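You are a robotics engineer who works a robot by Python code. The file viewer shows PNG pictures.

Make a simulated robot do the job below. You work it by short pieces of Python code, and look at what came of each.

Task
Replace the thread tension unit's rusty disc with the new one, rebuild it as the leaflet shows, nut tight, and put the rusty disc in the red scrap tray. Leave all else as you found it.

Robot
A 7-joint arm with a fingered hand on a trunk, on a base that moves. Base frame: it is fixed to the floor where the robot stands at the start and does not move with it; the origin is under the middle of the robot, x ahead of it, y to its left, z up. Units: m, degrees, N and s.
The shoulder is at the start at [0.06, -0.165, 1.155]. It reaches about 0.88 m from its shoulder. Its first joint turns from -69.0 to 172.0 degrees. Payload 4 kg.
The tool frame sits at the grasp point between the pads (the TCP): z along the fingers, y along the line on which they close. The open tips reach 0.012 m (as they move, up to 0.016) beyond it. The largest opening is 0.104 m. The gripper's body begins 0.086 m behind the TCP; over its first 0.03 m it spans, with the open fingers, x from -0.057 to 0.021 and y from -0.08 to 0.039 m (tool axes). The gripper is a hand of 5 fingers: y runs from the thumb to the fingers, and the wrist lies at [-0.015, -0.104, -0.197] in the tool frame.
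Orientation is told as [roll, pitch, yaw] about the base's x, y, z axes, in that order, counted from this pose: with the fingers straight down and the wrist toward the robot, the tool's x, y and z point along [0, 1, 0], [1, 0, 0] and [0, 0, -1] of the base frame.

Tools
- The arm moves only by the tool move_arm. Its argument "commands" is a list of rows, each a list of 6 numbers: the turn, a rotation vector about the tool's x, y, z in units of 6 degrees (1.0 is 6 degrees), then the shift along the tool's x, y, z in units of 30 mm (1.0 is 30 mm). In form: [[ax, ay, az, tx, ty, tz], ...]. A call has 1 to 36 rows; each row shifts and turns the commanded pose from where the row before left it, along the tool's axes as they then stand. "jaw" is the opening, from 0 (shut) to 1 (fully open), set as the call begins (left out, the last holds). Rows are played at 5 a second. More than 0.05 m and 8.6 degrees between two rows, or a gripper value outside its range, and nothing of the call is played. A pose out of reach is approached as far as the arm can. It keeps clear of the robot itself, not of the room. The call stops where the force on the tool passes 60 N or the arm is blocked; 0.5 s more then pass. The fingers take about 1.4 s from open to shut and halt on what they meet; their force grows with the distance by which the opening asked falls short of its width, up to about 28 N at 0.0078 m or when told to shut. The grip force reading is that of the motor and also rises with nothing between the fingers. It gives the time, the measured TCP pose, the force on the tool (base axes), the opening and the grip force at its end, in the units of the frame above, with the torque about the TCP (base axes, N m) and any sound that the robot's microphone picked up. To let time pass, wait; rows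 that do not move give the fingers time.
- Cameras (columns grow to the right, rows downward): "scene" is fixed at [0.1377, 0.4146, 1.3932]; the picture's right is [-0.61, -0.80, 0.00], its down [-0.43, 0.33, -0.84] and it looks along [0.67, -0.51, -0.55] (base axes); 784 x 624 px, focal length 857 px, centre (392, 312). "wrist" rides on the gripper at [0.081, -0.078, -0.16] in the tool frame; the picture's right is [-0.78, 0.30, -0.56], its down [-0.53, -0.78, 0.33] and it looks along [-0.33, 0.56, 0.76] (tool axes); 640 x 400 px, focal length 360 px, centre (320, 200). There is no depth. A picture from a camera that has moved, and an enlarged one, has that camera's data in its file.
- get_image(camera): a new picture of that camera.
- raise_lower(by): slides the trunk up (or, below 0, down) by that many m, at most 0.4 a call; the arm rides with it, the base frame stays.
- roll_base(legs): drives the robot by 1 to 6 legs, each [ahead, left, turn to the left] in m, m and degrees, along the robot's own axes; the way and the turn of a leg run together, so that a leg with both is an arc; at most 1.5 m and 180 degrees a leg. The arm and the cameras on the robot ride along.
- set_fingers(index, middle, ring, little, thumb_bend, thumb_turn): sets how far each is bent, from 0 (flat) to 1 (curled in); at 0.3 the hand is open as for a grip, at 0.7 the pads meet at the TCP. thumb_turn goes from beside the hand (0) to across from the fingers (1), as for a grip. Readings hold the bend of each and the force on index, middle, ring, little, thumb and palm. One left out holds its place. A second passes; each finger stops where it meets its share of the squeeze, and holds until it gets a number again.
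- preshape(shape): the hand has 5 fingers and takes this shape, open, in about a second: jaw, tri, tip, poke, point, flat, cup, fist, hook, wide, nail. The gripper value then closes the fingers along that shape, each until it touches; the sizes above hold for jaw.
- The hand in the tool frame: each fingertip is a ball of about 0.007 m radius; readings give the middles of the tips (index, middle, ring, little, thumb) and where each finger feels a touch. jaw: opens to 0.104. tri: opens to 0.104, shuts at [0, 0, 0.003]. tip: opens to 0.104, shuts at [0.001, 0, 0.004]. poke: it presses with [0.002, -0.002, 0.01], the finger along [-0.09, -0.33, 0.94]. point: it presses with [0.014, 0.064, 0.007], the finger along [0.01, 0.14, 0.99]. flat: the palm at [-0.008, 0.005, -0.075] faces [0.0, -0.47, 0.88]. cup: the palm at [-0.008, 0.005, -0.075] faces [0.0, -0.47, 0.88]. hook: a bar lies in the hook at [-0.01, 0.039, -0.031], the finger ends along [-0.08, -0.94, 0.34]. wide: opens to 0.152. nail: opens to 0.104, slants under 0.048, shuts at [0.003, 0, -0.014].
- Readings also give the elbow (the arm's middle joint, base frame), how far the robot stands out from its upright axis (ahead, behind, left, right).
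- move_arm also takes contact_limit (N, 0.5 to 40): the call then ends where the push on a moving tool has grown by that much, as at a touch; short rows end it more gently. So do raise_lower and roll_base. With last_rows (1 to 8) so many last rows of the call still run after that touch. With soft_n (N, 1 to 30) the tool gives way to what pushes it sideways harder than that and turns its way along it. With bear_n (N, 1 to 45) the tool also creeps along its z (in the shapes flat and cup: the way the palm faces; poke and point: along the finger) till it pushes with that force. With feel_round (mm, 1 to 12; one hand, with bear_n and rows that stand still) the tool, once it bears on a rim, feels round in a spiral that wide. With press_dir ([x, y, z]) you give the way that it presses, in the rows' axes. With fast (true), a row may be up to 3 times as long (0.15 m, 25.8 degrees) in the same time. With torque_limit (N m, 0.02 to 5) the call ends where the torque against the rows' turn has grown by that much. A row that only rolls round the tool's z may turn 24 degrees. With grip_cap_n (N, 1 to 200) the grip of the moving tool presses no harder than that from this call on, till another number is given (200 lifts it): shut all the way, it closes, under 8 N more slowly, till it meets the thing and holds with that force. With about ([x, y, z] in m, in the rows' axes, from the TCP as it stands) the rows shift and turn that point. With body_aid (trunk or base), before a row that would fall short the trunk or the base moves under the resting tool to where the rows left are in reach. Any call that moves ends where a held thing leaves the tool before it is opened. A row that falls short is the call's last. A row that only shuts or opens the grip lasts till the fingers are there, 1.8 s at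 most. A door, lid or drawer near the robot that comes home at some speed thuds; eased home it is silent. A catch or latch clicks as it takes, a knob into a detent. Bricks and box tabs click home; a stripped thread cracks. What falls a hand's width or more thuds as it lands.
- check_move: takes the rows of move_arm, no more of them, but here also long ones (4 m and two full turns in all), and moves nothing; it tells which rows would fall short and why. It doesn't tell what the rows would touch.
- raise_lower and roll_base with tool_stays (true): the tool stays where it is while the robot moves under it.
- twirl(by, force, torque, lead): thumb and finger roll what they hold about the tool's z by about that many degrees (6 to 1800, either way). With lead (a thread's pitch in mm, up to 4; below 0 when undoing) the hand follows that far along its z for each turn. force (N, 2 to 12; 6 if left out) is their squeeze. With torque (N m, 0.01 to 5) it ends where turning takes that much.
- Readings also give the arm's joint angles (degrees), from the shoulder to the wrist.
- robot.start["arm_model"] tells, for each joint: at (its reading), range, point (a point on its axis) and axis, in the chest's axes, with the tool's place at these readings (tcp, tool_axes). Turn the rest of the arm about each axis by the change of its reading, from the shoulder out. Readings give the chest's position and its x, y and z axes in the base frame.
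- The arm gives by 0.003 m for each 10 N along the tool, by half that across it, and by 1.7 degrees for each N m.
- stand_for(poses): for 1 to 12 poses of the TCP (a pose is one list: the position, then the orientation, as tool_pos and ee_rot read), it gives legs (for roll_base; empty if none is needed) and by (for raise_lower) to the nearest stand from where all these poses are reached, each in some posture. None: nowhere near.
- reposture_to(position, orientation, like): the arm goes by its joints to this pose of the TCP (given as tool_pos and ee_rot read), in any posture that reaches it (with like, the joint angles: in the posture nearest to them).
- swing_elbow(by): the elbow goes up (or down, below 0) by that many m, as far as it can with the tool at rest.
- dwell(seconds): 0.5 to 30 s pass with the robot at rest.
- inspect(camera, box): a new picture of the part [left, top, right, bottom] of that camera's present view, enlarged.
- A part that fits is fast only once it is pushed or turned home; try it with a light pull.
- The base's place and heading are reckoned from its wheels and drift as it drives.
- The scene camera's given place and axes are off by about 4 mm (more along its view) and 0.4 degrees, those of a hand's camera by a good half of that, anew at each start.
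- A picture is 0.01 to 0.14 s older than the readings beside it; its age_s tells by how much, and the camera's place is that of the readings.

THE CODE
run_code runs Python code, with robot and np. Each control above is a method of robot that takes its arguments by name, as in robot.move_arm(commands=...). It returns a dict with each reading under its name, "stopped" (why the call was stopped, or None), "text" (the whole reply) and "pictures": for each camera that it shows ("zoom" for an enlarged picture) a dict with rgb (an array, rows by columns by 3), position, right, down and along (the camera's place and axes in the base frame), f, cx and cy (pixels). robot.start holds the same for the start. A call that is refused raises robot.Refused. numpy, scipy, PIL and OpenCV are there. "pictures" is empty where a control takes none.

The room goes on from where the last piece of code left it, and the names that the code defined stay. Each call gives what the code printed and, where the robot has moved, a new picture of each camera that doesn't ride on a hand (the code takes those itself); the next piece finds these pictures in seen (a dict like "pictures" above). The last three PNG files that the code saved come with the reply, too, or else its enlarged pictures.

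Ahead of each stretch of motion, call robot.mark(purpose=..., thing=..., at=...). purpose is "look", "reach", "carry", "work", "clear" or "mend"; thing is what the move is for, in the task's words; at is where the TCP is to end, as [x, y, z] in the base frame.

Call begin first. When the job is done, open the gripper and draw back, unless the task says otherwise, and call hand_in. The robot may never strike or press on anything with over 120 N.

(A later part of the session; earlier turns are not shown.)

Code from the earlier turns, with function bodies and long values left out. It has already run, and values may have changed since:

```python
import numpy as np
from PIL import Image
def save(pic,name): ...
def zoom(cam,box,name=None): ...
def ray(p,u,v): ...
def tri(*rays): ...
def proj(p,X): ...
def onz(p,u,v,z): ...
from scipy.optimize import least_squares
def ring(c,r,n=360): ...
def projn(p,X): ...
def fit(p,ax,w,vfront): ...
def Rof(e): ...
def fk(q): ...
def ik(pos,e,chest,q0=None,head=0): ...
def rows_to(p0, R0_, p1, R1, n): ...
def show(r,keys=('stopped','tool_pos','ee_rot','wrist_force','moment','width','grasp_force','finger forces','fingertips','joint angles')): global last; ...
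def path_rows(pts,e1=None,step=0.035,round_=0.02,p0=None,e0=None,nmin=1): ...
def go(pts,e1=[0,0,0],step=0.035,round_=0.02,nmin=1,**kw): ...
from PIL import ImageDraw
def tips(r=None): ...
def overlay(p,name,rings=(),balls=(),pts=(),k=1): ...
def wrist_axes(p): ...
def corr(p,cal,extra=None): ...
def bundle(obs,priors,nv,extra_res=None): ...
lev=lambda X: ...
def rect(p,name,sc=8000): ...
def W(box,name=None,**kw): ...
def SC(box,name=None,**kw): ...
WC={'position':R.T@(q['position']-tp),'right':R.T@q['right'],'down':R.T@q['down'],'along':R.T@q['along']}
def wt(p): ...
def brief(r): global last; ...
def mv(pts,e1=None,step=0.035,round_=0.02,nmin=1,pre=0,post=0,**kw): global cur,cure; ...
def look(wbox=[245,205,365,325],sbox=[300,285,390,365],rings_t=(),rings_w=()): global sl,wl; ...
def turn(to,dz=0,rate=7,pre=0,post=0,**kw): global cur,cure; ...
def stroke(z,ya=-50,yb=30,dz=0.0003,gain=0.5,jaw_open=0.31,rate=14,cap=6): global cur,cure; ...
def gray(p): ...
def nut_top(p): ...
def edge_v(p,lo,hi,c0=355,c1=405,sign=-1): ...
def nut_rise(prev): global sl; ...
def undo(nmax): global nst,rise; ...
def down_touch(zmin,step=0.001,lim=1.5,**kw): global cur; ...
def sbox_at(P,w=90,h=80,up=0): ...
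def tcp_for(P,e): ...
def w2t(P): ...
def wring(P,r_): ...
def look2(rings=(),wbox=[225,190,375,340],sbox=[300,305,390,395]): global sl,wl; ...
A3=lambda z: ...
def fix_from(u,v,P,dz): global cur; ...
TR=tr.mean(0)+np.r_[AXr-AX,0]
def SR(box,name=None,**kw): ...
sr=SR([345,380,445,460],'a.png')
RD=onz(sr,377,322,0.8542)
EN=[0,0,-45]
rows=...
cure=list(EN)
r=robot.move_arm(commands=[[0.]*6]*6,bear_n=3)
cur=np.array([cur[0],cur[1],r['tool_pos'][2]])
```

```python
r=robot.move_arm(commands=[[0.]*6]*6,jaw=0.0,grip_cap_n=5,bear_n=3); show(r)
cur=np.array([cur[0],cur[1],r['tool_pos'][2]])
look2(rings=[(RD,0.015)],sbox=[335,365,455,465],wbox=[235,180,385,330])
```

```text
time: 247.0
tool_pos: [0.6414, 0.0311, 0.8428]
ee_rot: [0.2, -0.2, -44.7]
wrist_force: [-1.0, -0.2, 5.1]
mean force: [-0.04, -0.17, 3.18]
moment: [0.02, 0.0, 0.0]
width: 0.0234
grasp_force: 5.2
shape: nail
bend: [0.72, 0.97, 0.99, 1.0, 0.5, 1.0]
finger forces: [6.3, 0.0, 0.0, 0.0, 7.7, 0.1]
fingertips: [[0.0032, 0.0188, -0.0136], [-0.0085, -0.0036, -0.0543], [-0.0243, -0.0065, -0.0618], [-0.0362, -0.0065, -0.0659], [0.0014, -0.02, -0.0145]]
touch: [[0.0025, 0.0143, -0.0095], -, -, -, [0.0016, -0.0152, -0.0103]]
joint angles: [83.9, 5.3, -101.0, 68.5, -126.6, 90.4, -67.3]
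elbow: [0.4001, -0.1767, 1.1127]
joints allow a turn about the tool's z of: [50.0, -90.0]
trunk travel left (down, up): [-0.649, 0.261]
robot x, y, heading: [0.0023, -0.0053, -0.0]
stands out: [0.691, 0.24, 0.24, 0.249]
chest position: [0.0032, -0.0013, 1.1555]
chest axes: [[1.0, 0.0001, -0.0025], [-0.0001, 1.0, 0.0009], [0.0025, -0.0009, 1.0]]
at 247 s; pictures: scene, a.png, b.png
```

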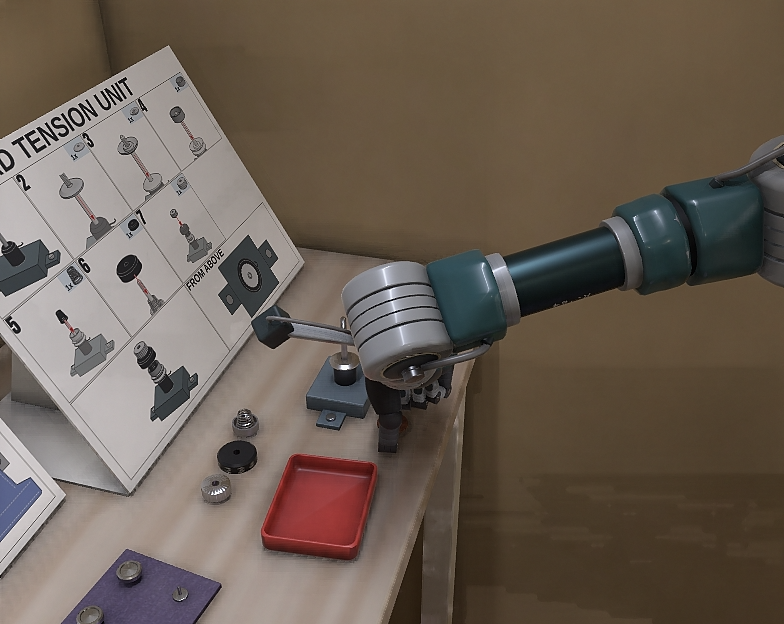

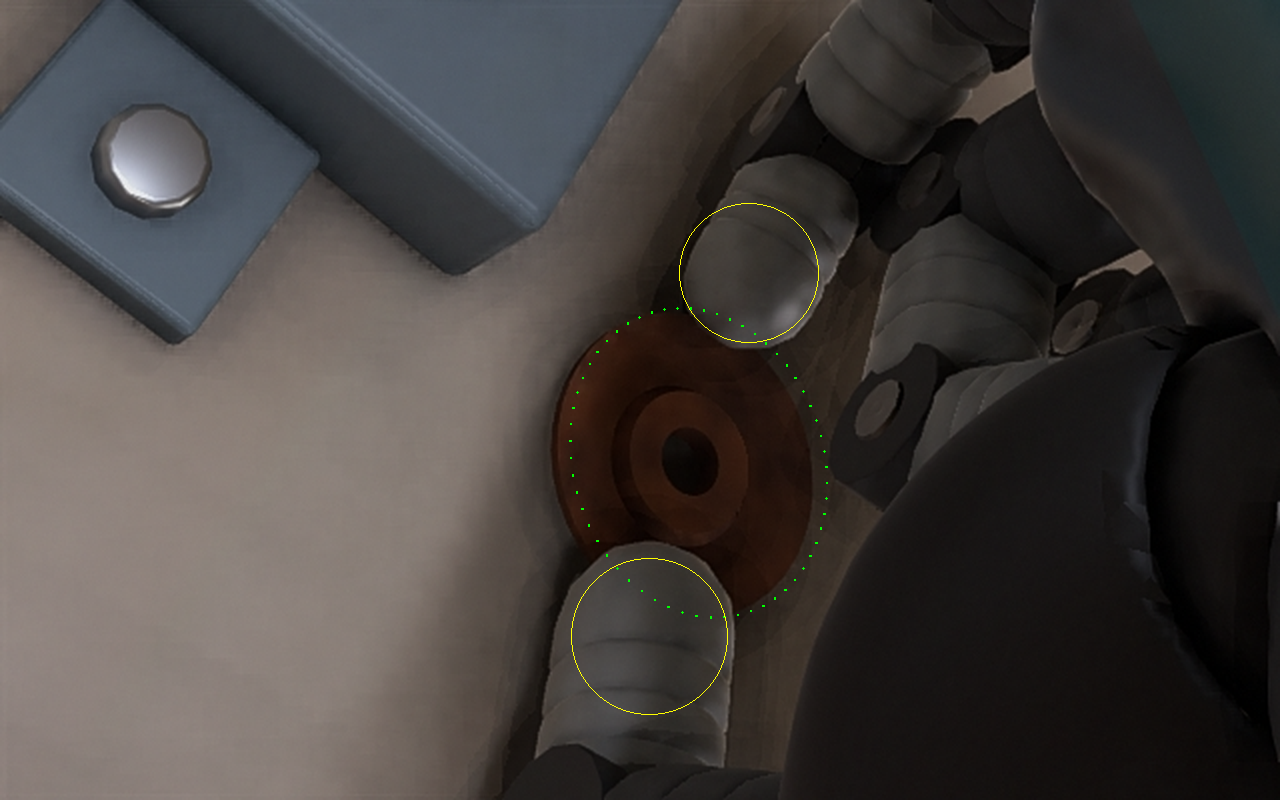

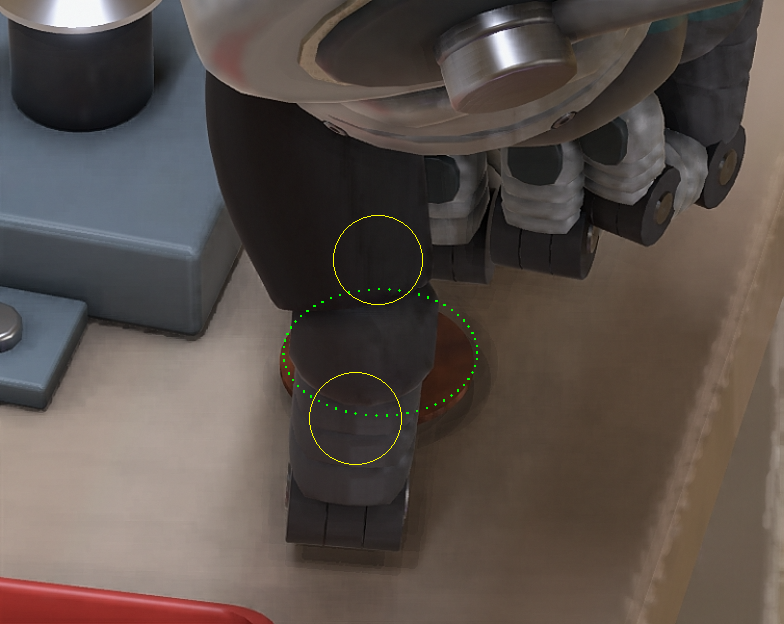

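```python
robot.mark(purpose='carry',thing='rusty disc',at=[float(TR[0]),float(TR[1]),0.857])
r=robot.move_arm(commands=[[0,0,0,0,0,-0.004/0.03]]+[[0,0,0,0,0,-0.008/0.03]]*3); show(r)
cur=np.array([cur[0],cur[1],0.8428+0.028])
look2(sbox=[335,365,455,465],wbox=[235,180,385,330])
```

```text
time: 248.3
tool_pos: [0.6415, 0.0294, 0.8697]
ee_rot: [0.1, -0.2, -44.6]
wrist_force: [0.0, 0.4, 0.2]
moment: [0.05, -0.01, -0.03]
width: 0.0223
grasp_force: 5.3
shape: nail
bend: [0.72, 1.0, 1.0, 1.0, 0.5, 1.0]
finger forces: [5.7, 0.0, 0.0, 0.0, 6.4, 0.0]
fingertips: [[0.0032, 0.0188, -0.0136], [-0.0095, -0.0022, -0.0577], [-0.025, -0.0058, -0.0631], [-0.0364, -0.0057, -0.0681], [0.0014, -0.02, -0.0145]]
touch: [[0.0014, 0.013, -0.0086], -, -, -, [0.0028, -0.0142, -0.0091]]
joint angles: [86.4, 6.0, -99.9, 70.2, -125.0, 92.4, -68.1]
elbow: [0.4003, -0.1799, 1.129]
joints allow a turn about the tool's z of: [50.0, -90.0]
trunk travel left (down, up): [-0.649, 0.261]
robot x, y, heading: [0.0023, -0.0053, -0.0]
stands out: [0.692, 0.24, 0.24, 0.253]
chest position: [0.0041, -0.0014, 1.1554]
chest axes: [[1.0, 0.0, -0.0033], [0.0, 1.0, 0.0009], [0.0033, -0.0009, 1.0]]
at 248 s; pictures: scene, a.png, b.png
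```

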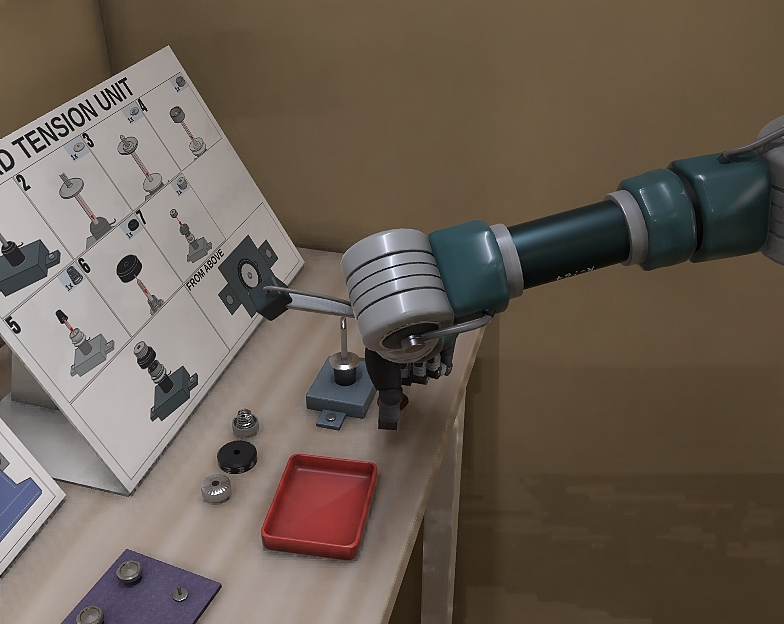

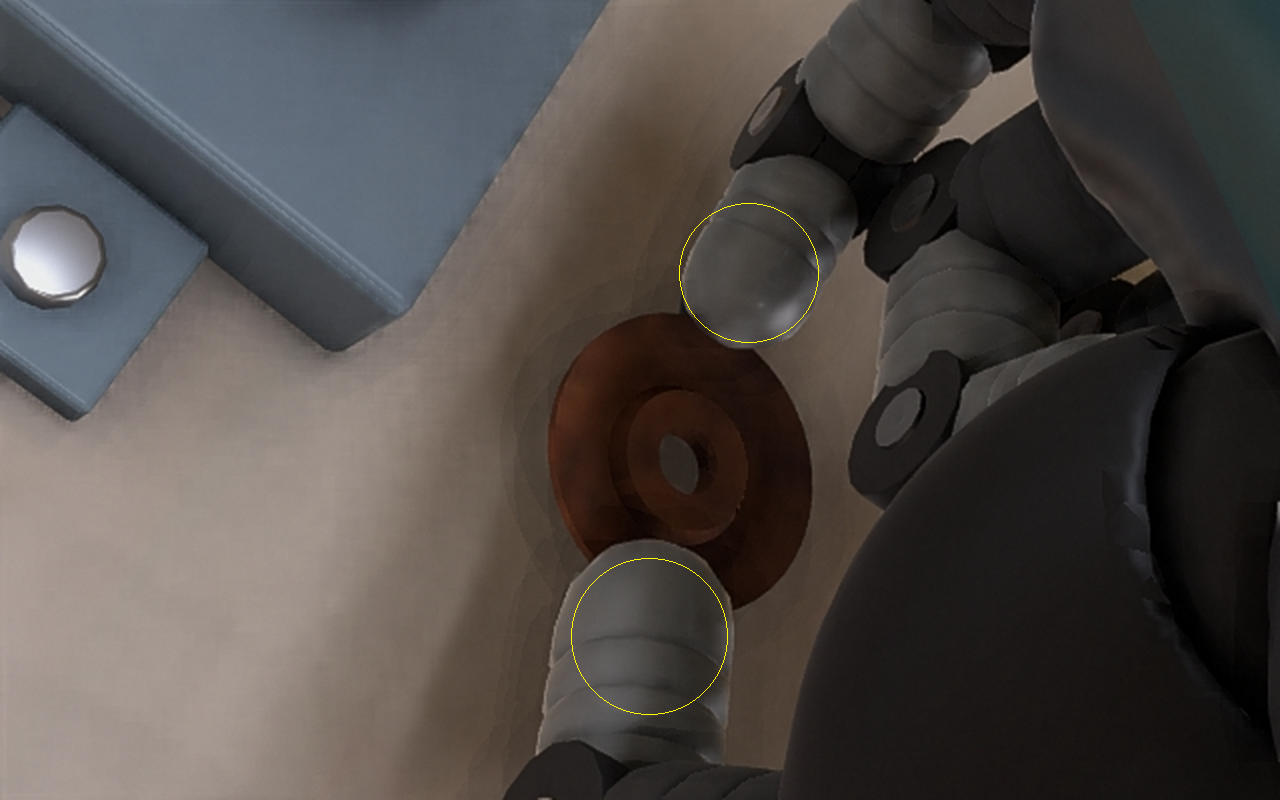

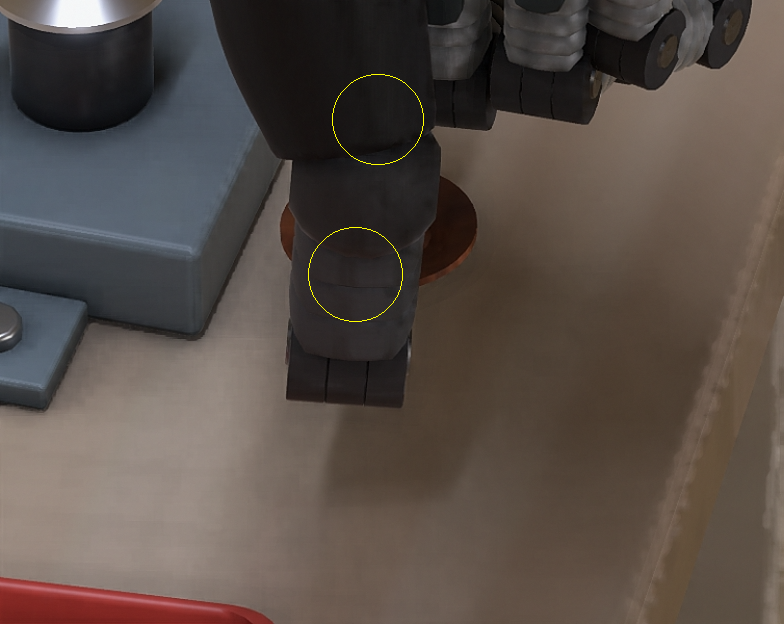

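```python
r=mv([[0.630,0.056,0.877],[TR[0],TR[1],0.877],[TR[0],TR[1],0.859]],[0,0,-47],step=0.025,round_=0.012)
look2(sbox=[240,430,400,570],wbox=[185,140,425,380])
```

```text
time: 251.0; tool_pos: [0.5877, 0.1469, 0.8561]; ee_rot: [-0.1, -0.1, -47.0]; wrist_force: [0.1, -0.1, 0.0]; moment: [0.01, 0.0, -0.03]; width: 0.0223; grasp_force: 5.4; finger forces: [5.9, 0.0, 0.1, 0.0, 6.5, 0.1] | tips [0.0032, 0.0188, -0.0136] [0.0014, -0.02, -0.0145] {'touch': [[0.0006, 0.0136, -0.0087], None, None, None, [0.0032, -0.0134, -0.0093]]}
   meas-cmd mm [ 0.5 -0.8 -2.9]
at 251 s; pictures: scene, a.png, b.png
```

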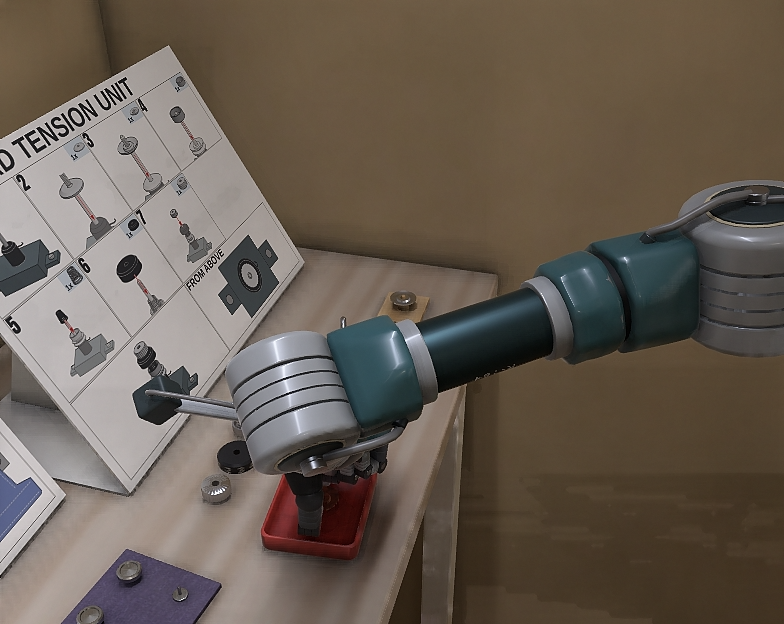

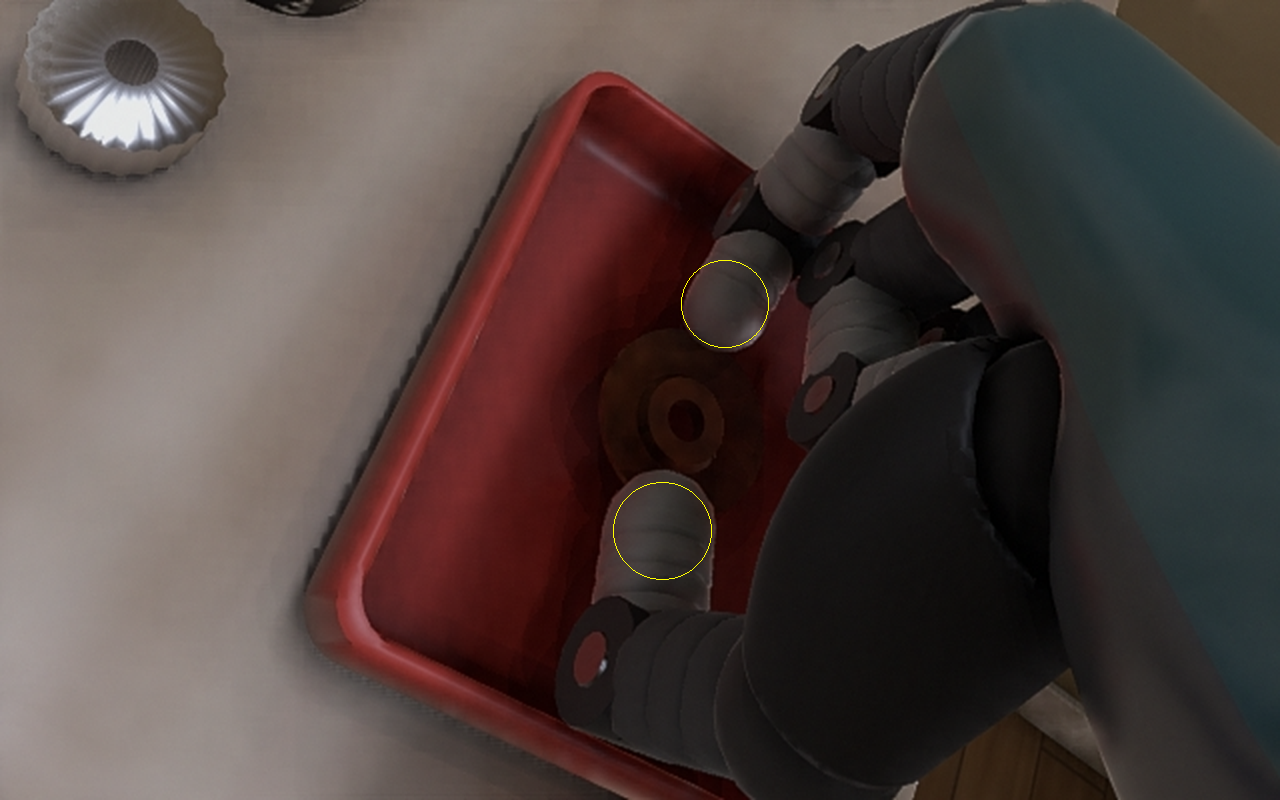

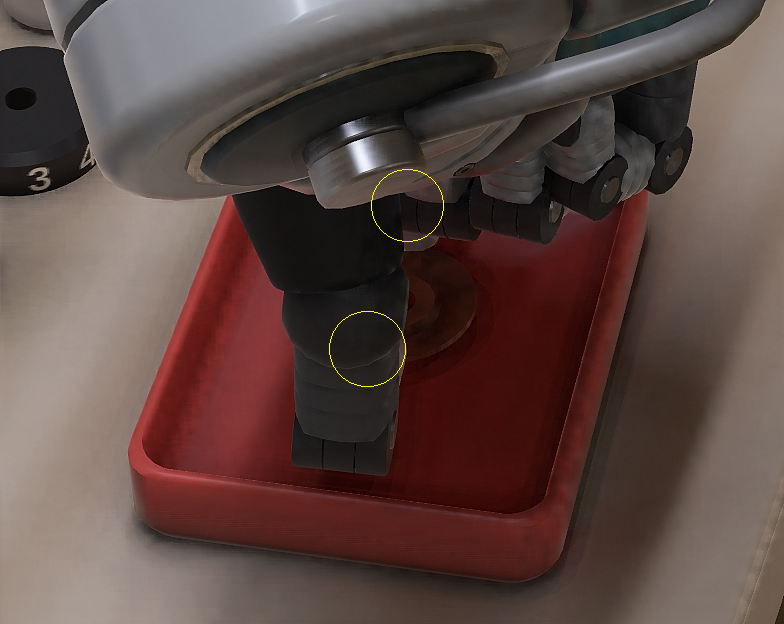

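```python
cur=np.array([0.5875,0.1472,0.857]); cure=[0,0,-47]
robot.mark(purpose='clear',thing='rusty disc',at=[0.589,0.1455,0.89])
rows=[[0,0,0,0,0.002/0.03,-0.001/0.03],[0.]*6,[0.]*6,[0.]*6]
r=robot.move_arm(commands=rows,jaw=0.345); brief(r)
cur=cur+Rof(cure)@np.array([0,0.002,-0.001])
assert r['grasp_force']<1
ND=np.array([0.7896,-0.0970,0.8722]); EN=[0,0,3]
tn=ND-Rof(EN)@np.array([0.002,-0.0005,0]); 
robot.mark(purpose='reach',thing='new disc',at=[float(tn[0]),float(tn[1]),0.8603])
rows=path_rows([[cur[0],cur[1],0.93],[0.69,0.02,0.975],[tn[0],tn[1],0.955],[tn[0],tn[1],0.905]],EN,0.042,0.04,p0=cur,e0=cure)+path_rows([[tn[0],tn[1],0.880]],EN,0.012,p0=[tn[0],tn[1],0.905],e0=EN)
print(robot.check_move(commands=rows)['text'].split('\n')[0])
r=robot.move_arm(commands=rows,jaw=0.40); show(r); cur=np.array([tn[0],tn[1],0.880]); cure=list(EN)
look2(rings=[(ND,0.015)],sbox=[355,245,455,335],wbox=[235,180,385,330])
```

```text
time: 252.3; tool_pos: [0.5886, 0.1455, 0.8583]; ee_rot: [-0.1, -0.1, -47.0]; wrist_force: [-0.1, 0.7, 0.5]; mean force: [-0.05, -0.21, -0.1]; moment: [-0.03, 0.0, 0.02]; width: 0.035; grasp_force: 0.1; finger forces: [0.1, 0.0, 0.1, 0.1, 0.0, 0.1] | tips [0.0018, 0.0246, -0.0126] [0.0024, -0.0253, -0.0155] {}
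every row is in reach
time: 257.0
tool_pos: [0.7911, -0.0975, 0.8835]
ee_rot: [0.0, 0.1, 3.1]
wrist_force: [0.5, -0.4, 0.2]
moment: [0.02, -0.01, 0.04]
width: 0.041
grasp_force: 0.0
shape: nail
bend: [0.63, 0.93, 0.95, 0.96, 0.42, 1.0]
finger forces: [0.0, 0.0, 0.0, 0.0, 0.1, 0.0]
fingertips: [[0.0013, 0.0276, -0.0132], [-0.0093, -0.0042, -0.0475], [-0.0245, -0.0076, -0.0562], [-0.0357, -0.0093, -0.062], [0.0016, -0.0287, -0.0155]]
joint angles: [82.2, 16.1, -87.7, 42.5, -113.2, 51.2, -149.6]
elbow: [0.3886, -0.2426, 1.1176]
joints allow a turn about the tool's z of: [40.0, -10.0]
trunk travel left (down, up): [-0.654, 0.256]
robot x, y, heading: [0.0023, -0.0053, -0.0]
stands out: [0.857, 0.24, 0.24, 0.308]
chest position: [0.005, -0.0026, 1.1596]
chest axes: [[1.0, 0.0, -0.0037], [0.0, 1.0, 0.0018], [0.0037, -0.0018, 1.0]]
at 257 s; pictures: scene, a.png, b.png
```

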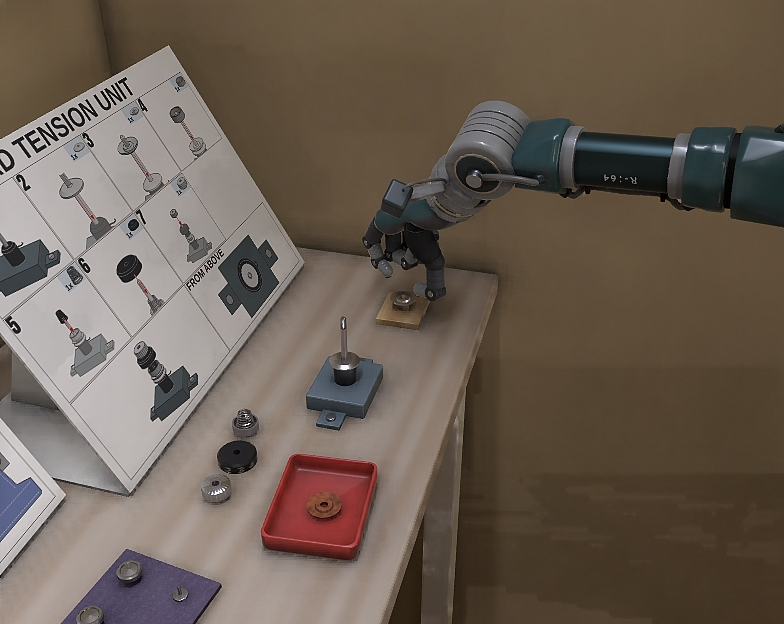

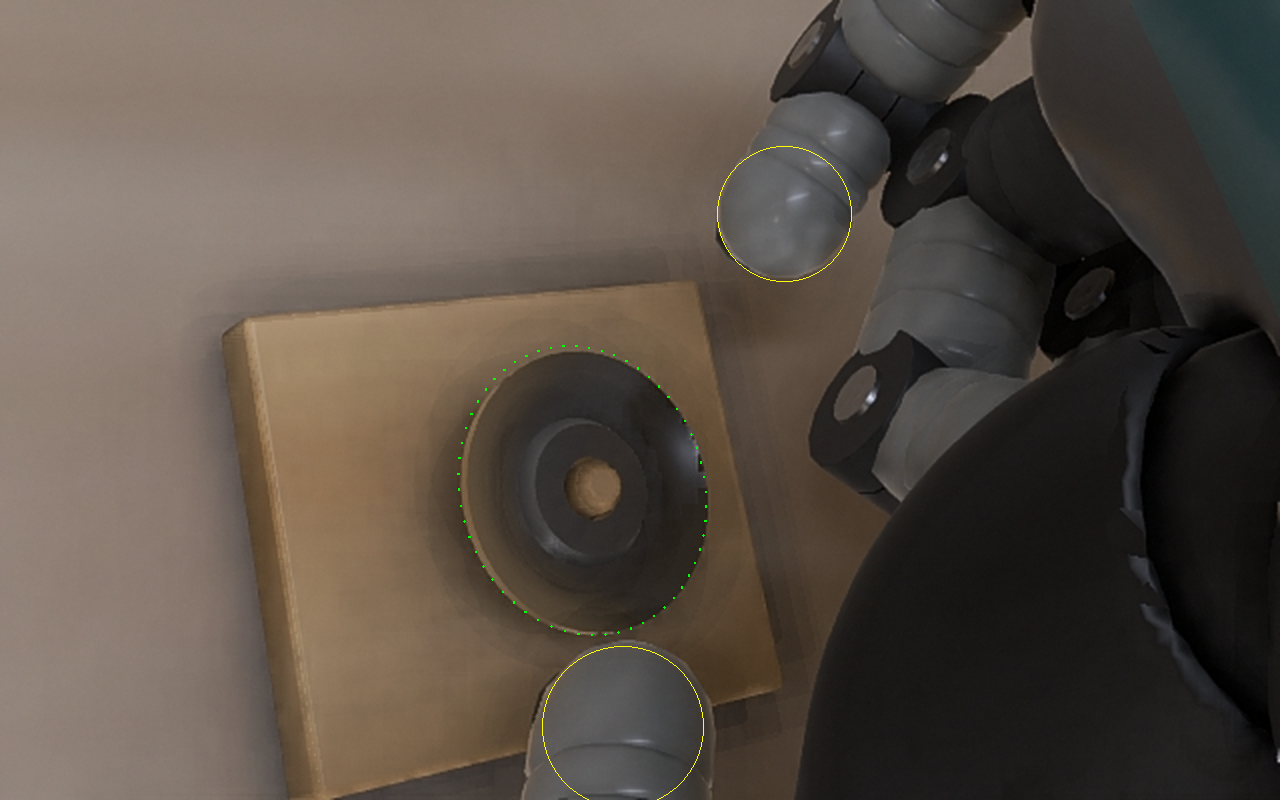

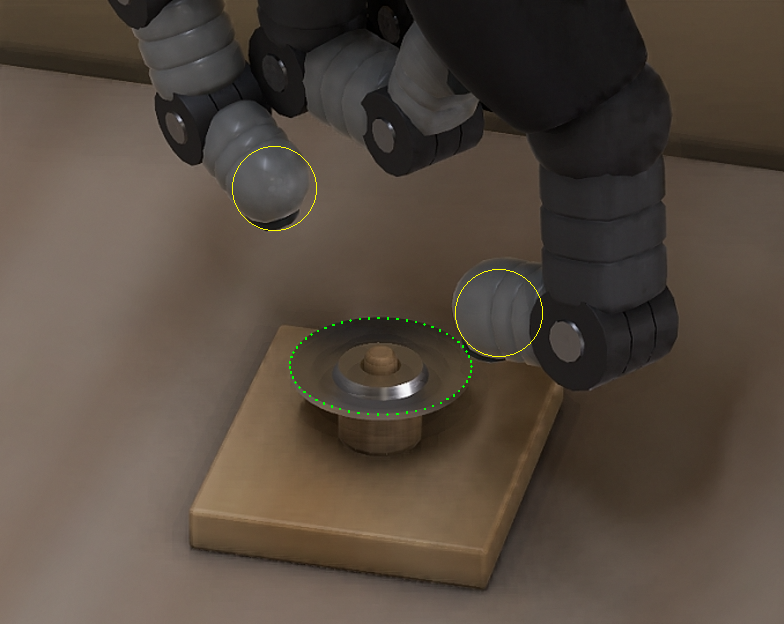

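```python
import os,glob
fs=sorted(glob.glob('*.png')+glob.glob('*/*.png'),key=os.path.getmtime); print(len(fs),fs[-30:])
from scipy.ndimage import map_coordinates, gaussian_filter
def edge_fit(p,c0,r_,h=0.0012,search=9,free=(0,1,2),mask=None,name=None,iters=4,fitr=False):
    """fit the outline of a level disc (top centre c0, radius r_, thickness h)"""
    img=gaussian_filter(np.asarray(p['rgb']).astype(float),(0.8,0.8,0)); c=np.array(c0,float); rr=r_
    t=np.linspace(0,2*np.pi,120,endpoint=False); nr=np.c_[np.cos(t),np.sin(t),0*t]
    def model(c,rr):
        P=c+rr*nr; near=((p['position']-P)*nr).sum(1)>0; P=P-np.outer(near,[0,0,h]); return projn(p,P)
    for it in range(iters):
        Q=model(c,rr); tan=np.roll(projn(p,c+rr*nr),-1,0)-np.roll(projn(p,c+rr*nr),1,0); n=np.c_[tan[:,1],-tan[:,0]]; n/=np.linalg.norm(n,axis=1)[:,None]
        sr_=search if it<2 else 2.5; s=np.arange(-sr_,sr_+.01,0.25); E_=[];Wt=[]
        for q,nn in zip(Q,n):
            xs=q[0]+s*nn[0]-0.5; ys=q[1]+s*nn[1]-0.5
            v=np.array([map_coordinates(img[...,k],[ys,xs],order=1,mode='nearest') for k in range(3)])
            g=np.linalg.norm(np.gradient(v,axis=1),axis=0); i=np.argmax(g); E_.append(q+s[i]*nn); Wt.append(min(g[i],2.0)*(0<i<len(s)-1))
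        E_=np.array(E_);Wt=np.array(Wt)
        if mask is not None: Wt=Wt*mask(E_)
        def f(x):
            cc=c.copy(); cc[list(free)]+=x[:len(free)]*1e-3
            return np.sqrt(Wt)*((model(cc,rr+(x[-1]*1e-3 if fitr else 0))-E_)*n).sum(1)
        o=least_squares(f,np.zeros(len(free)+fitr),loss='cauchy',f_scale=0.5)
        c[list(free)]+=o.x[:len(free)]*1e-3
        if fitr: rr+=o.x[-1]*1e-3
    if name:
        im=Image.fromarray(np.asarray(p['rgb']).astype(np.uint8)); im=im.resize((im.width*2,im.height*2),Image.LANCZOS); d=ImageDraw.Draw(im)
        for q in model(c,rr)*2: d.ellipse([q[0]-1,q[1]-1,q[0]+1,q[1]+1],fill=(0,255,0))
        im.save(name)
    return c,rr,np.median(np.abs(o.fun))
sN2=SR([375,275,435,325])
print('scene',edge_fit(sN2,ND,0.015,free=(0,1),fitr=True,name='b.png'))
print('wrist',edge_fit(wl,ND,0.015,name='a.png',search=5))
```

```text
152 ['pics/119_zoom.png', 'pics/088_zoom.png', 'pics/157_zoom.png', 'pics/172_zoom.png', 'pics/010_zoom.png', 'pics/013_zoom.png', 'pics/224_scene.png', 'pics/082_zoom.png', 'pics/003_zoom.png', 'pics/180_zoom.png', 'pics/205_zoom.png', 'pics/194_zoom.png', 'pics/228_scene.png', 'pics/034_zoom.png', 'pics/002_zoom.png', 'pics/136_scene.png', 'pics/198_zoom.png', 'pics/085_zoom.png', 'pics/162_scene.png', 'pics/202_zoom.png', 'pics/213_zoom.png', 'pics/144_zoom.png', 'pics/185_scene.png', 'pics/015_zoom.png', 'pics/124_zoom.png', 'pics/231_zoom.png', 'pics/031_zoom.png', 'c.png', 'a.png', 'b.png']
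scene (array([ 0.7898, -0.0971,  0.8722]), np.float64(0.01503961645213486), np.float64(0.34625076015368017))
wrist (array([ 0.7917, -0.0994,  0.868 ]), 0.015, np.float64(0.3463879948322156))
at 257 s; pictures: b.png, a.png
```

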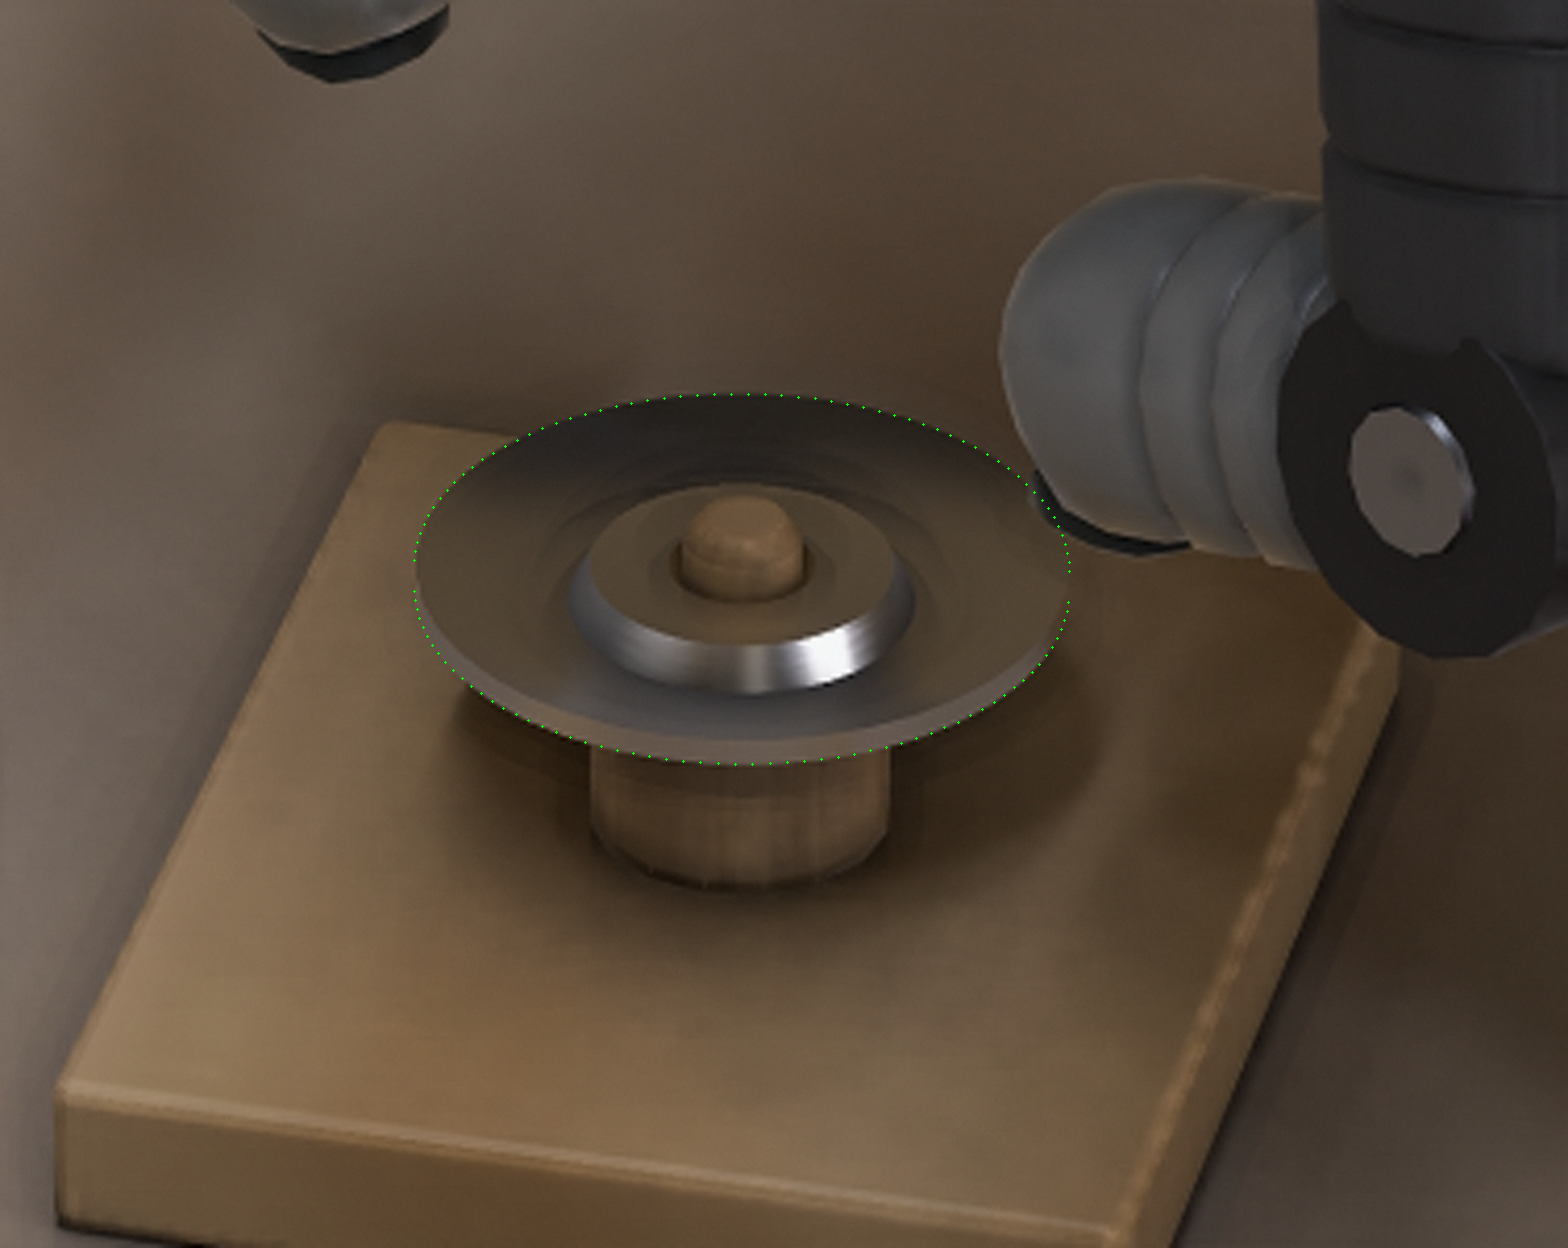

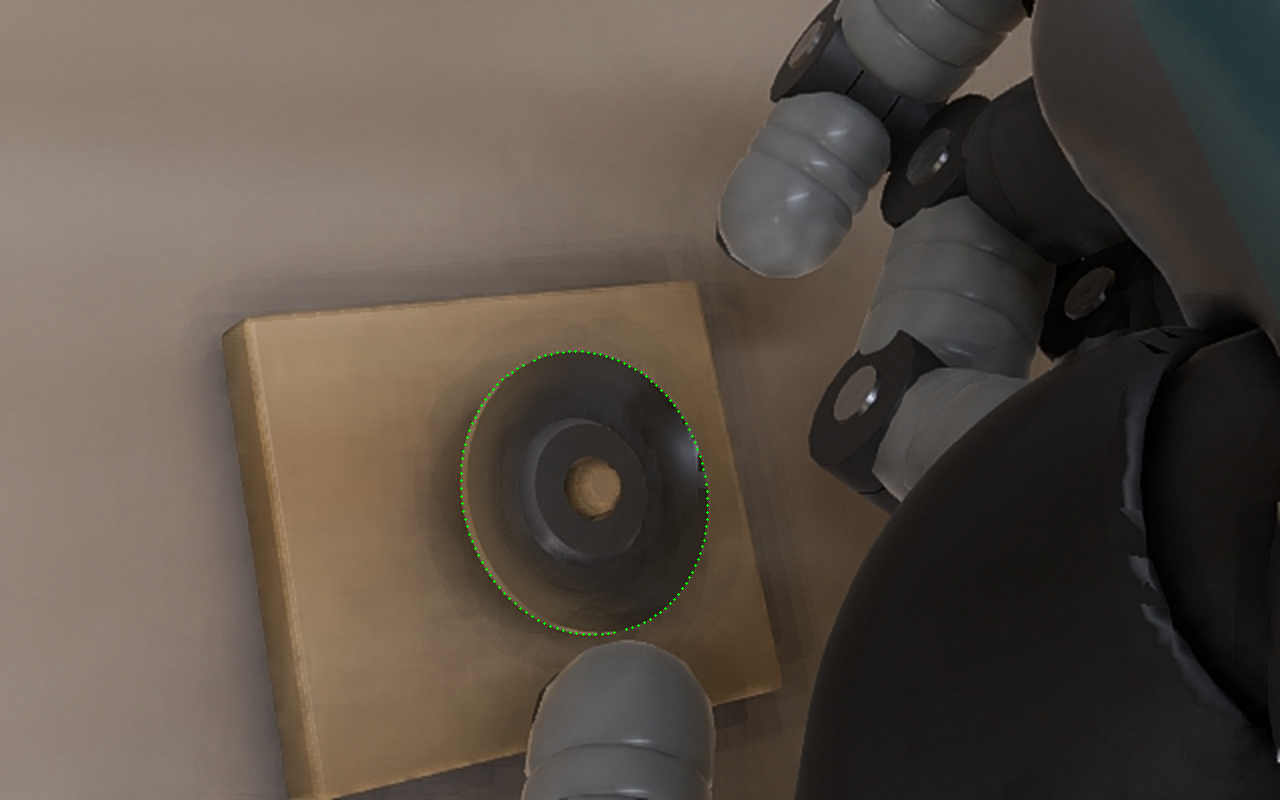

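```python
fs=sorted(glob.glob('pics/*_zoom.png'))[-16:]
ims=[Image.open(f).convert('RGB') for f in fs]; print([(f[5:8],i.size) for f,i in zip(fs,ims)])
M=Image.new('RGB',(4*320,4*200))
for k,i in enumerate(ims): M.paste(i.resize((320,200)),((k%4)*320,(k//4)*200))
M.save('a.png')
```

```text
[('202', (784, 624)), ('203', (784, 624)), ('205', (784, 624)), ('213', (640, 400)), ('214', (784, 624)), ('218', (640, 400)), ('219', (784, 624)), ('222', (640, 400)), ('223', (784, 624)), ('226', (640, 400)), ('227', (784, 624)), ('230', (640, 400)), ('231', (784, 624)), ('236', (640, 400)), ('237', (784, 624)), ('239', (784, 624))]
at 257 s; pictures: a.png
```

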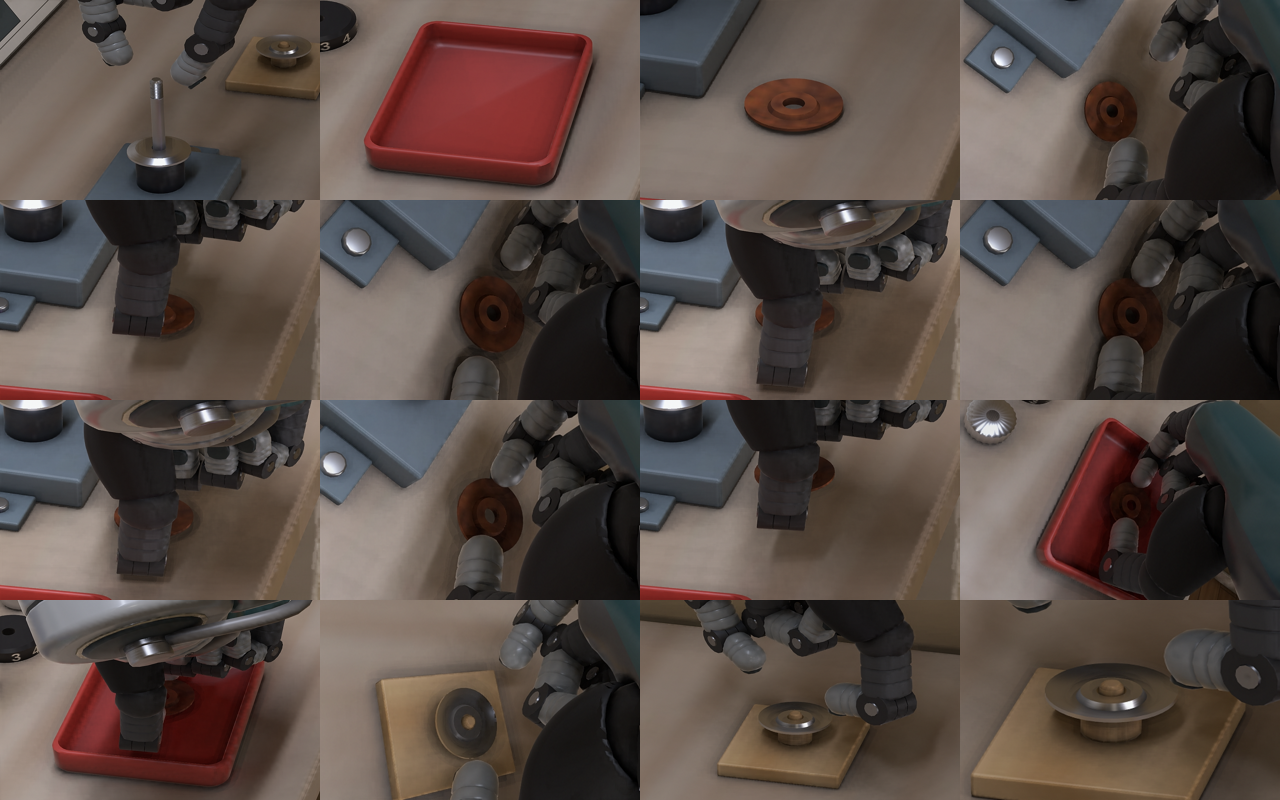

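```python
def as_level(rgb,base,e=[0,0,0]):
    """wrist picture with the TCP at the origin and base axes (hand at orientation e)"""
    q=dict(base); q['rgb']=rgb; R=Rof(e); q['position']=R@WC['position']
    for k in ('right','down','along'): q[k]=R@WC[k]
    return q
for n,nm in (('218','a.png'),('222',None),('226','b.png')):
    q=as_level(np.array(Image.open(f'pics/{n}_zoom.png').convert('RGB')),wl)
    c,rr,res=edge_fit(q,[-0.0005,0.001,0.0108],0.015,search=6,name=nm); print(n,(c*1000).round(1),res)
q=as_level(wl['rgb'],wl); c,rr,res=edge_fit(q,[0.001,0,-0.011],0.015,search=6); print('now',(c*1000).round(1),res)
```

```text
218 [0.8 0.1 9.1] 0.3382150119207301
222 [-0.2  0.2  8.8] 0.29967803349115035
226 [-0.6  0.7  9.4] 0.4776581326095479
now [  1.5  -0.5 -12. ] 0.34651205269323865
at 257 s; pictures: a.png, b.png
```

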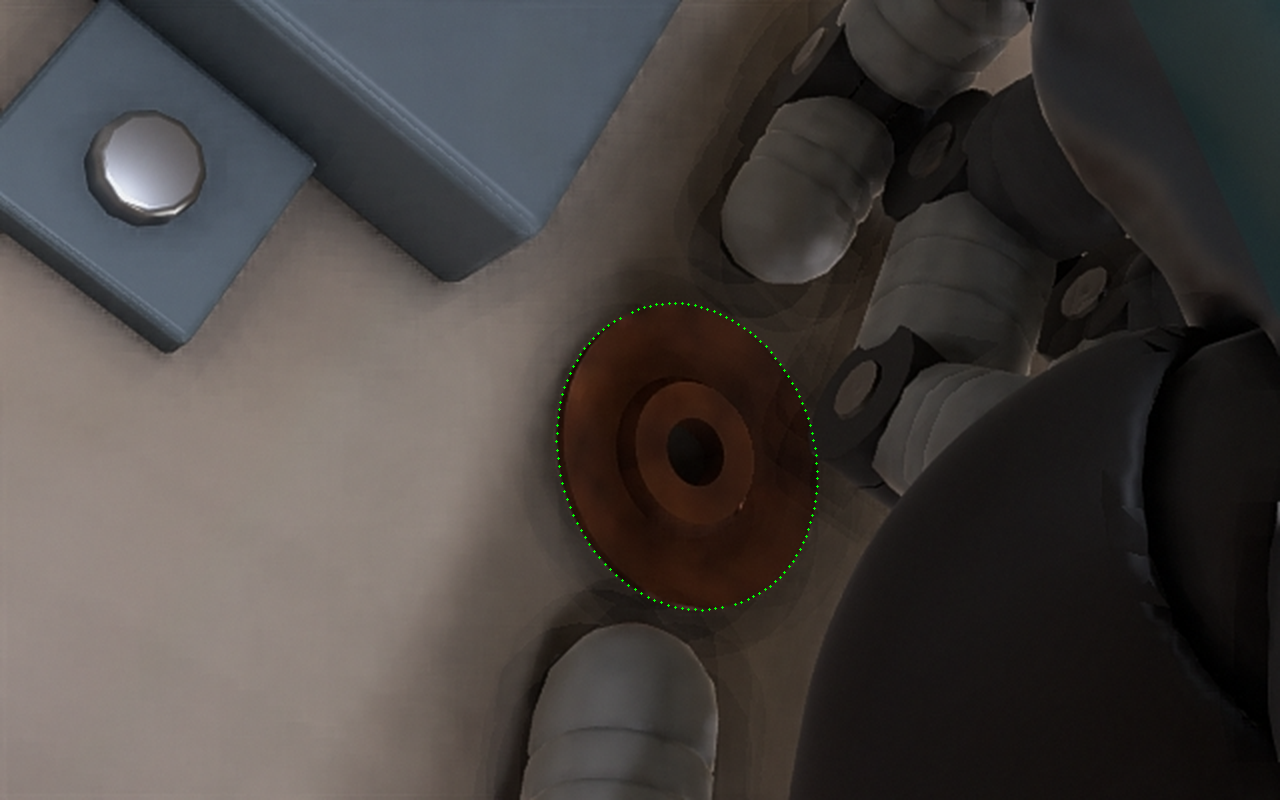

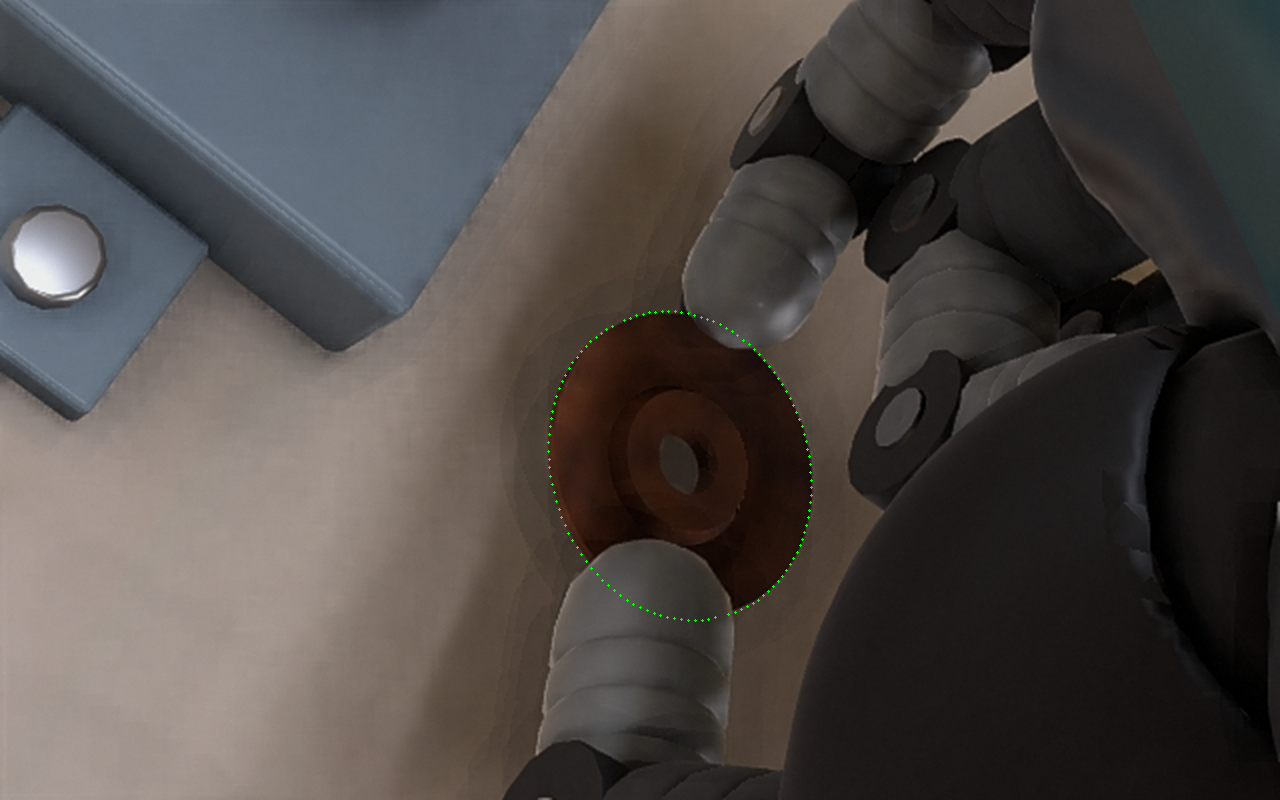

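```python
cur=np.array([0.7905,-0.0975,0.8817])
tgt=cur+Rof(cure)@np.array([-0.0014,0.0018,0.0213]); print(tgt)
r=mv([tgt],EN,step=0.007,post=1)
look2(rings=[(ND,0.015)],sbox=[360,260,450,335],wbox=[235,180,385,330])
q=as_level(wl['rgb'],wl); c,rr,res=edge_fit(q,[-0.0003,0.0009,0.0092],0.015,search=7,name='a.png'); print('now',(c*1000).round(1),res)
```

```text
[ 0.7924 -0.0988  0.8604]
time: 258.2; tool_pos: [0.791, -0.0986, 0.861]; ee_rot: [0.0, 0.1, 3.1]; wrist_force: [-0.1, 0.7, 0.2]; moment: [0.01, 0.0, -0.01]; width: 0.041; grasp_force: 0.1; finger forces: [0.0, 0.0, 0.1, 0.0, 0.1, 0.1] | tips [0.0013, 0.0276, -0.0132] [0.0016, -0.0287, -0.0155] {}
   meas-cmd mm [-1.4  0.2  0.6]
now [-1.   1.4 10. ] 0.3449956300946089
at 258 s; pictures: scene, b.png, a.png
```

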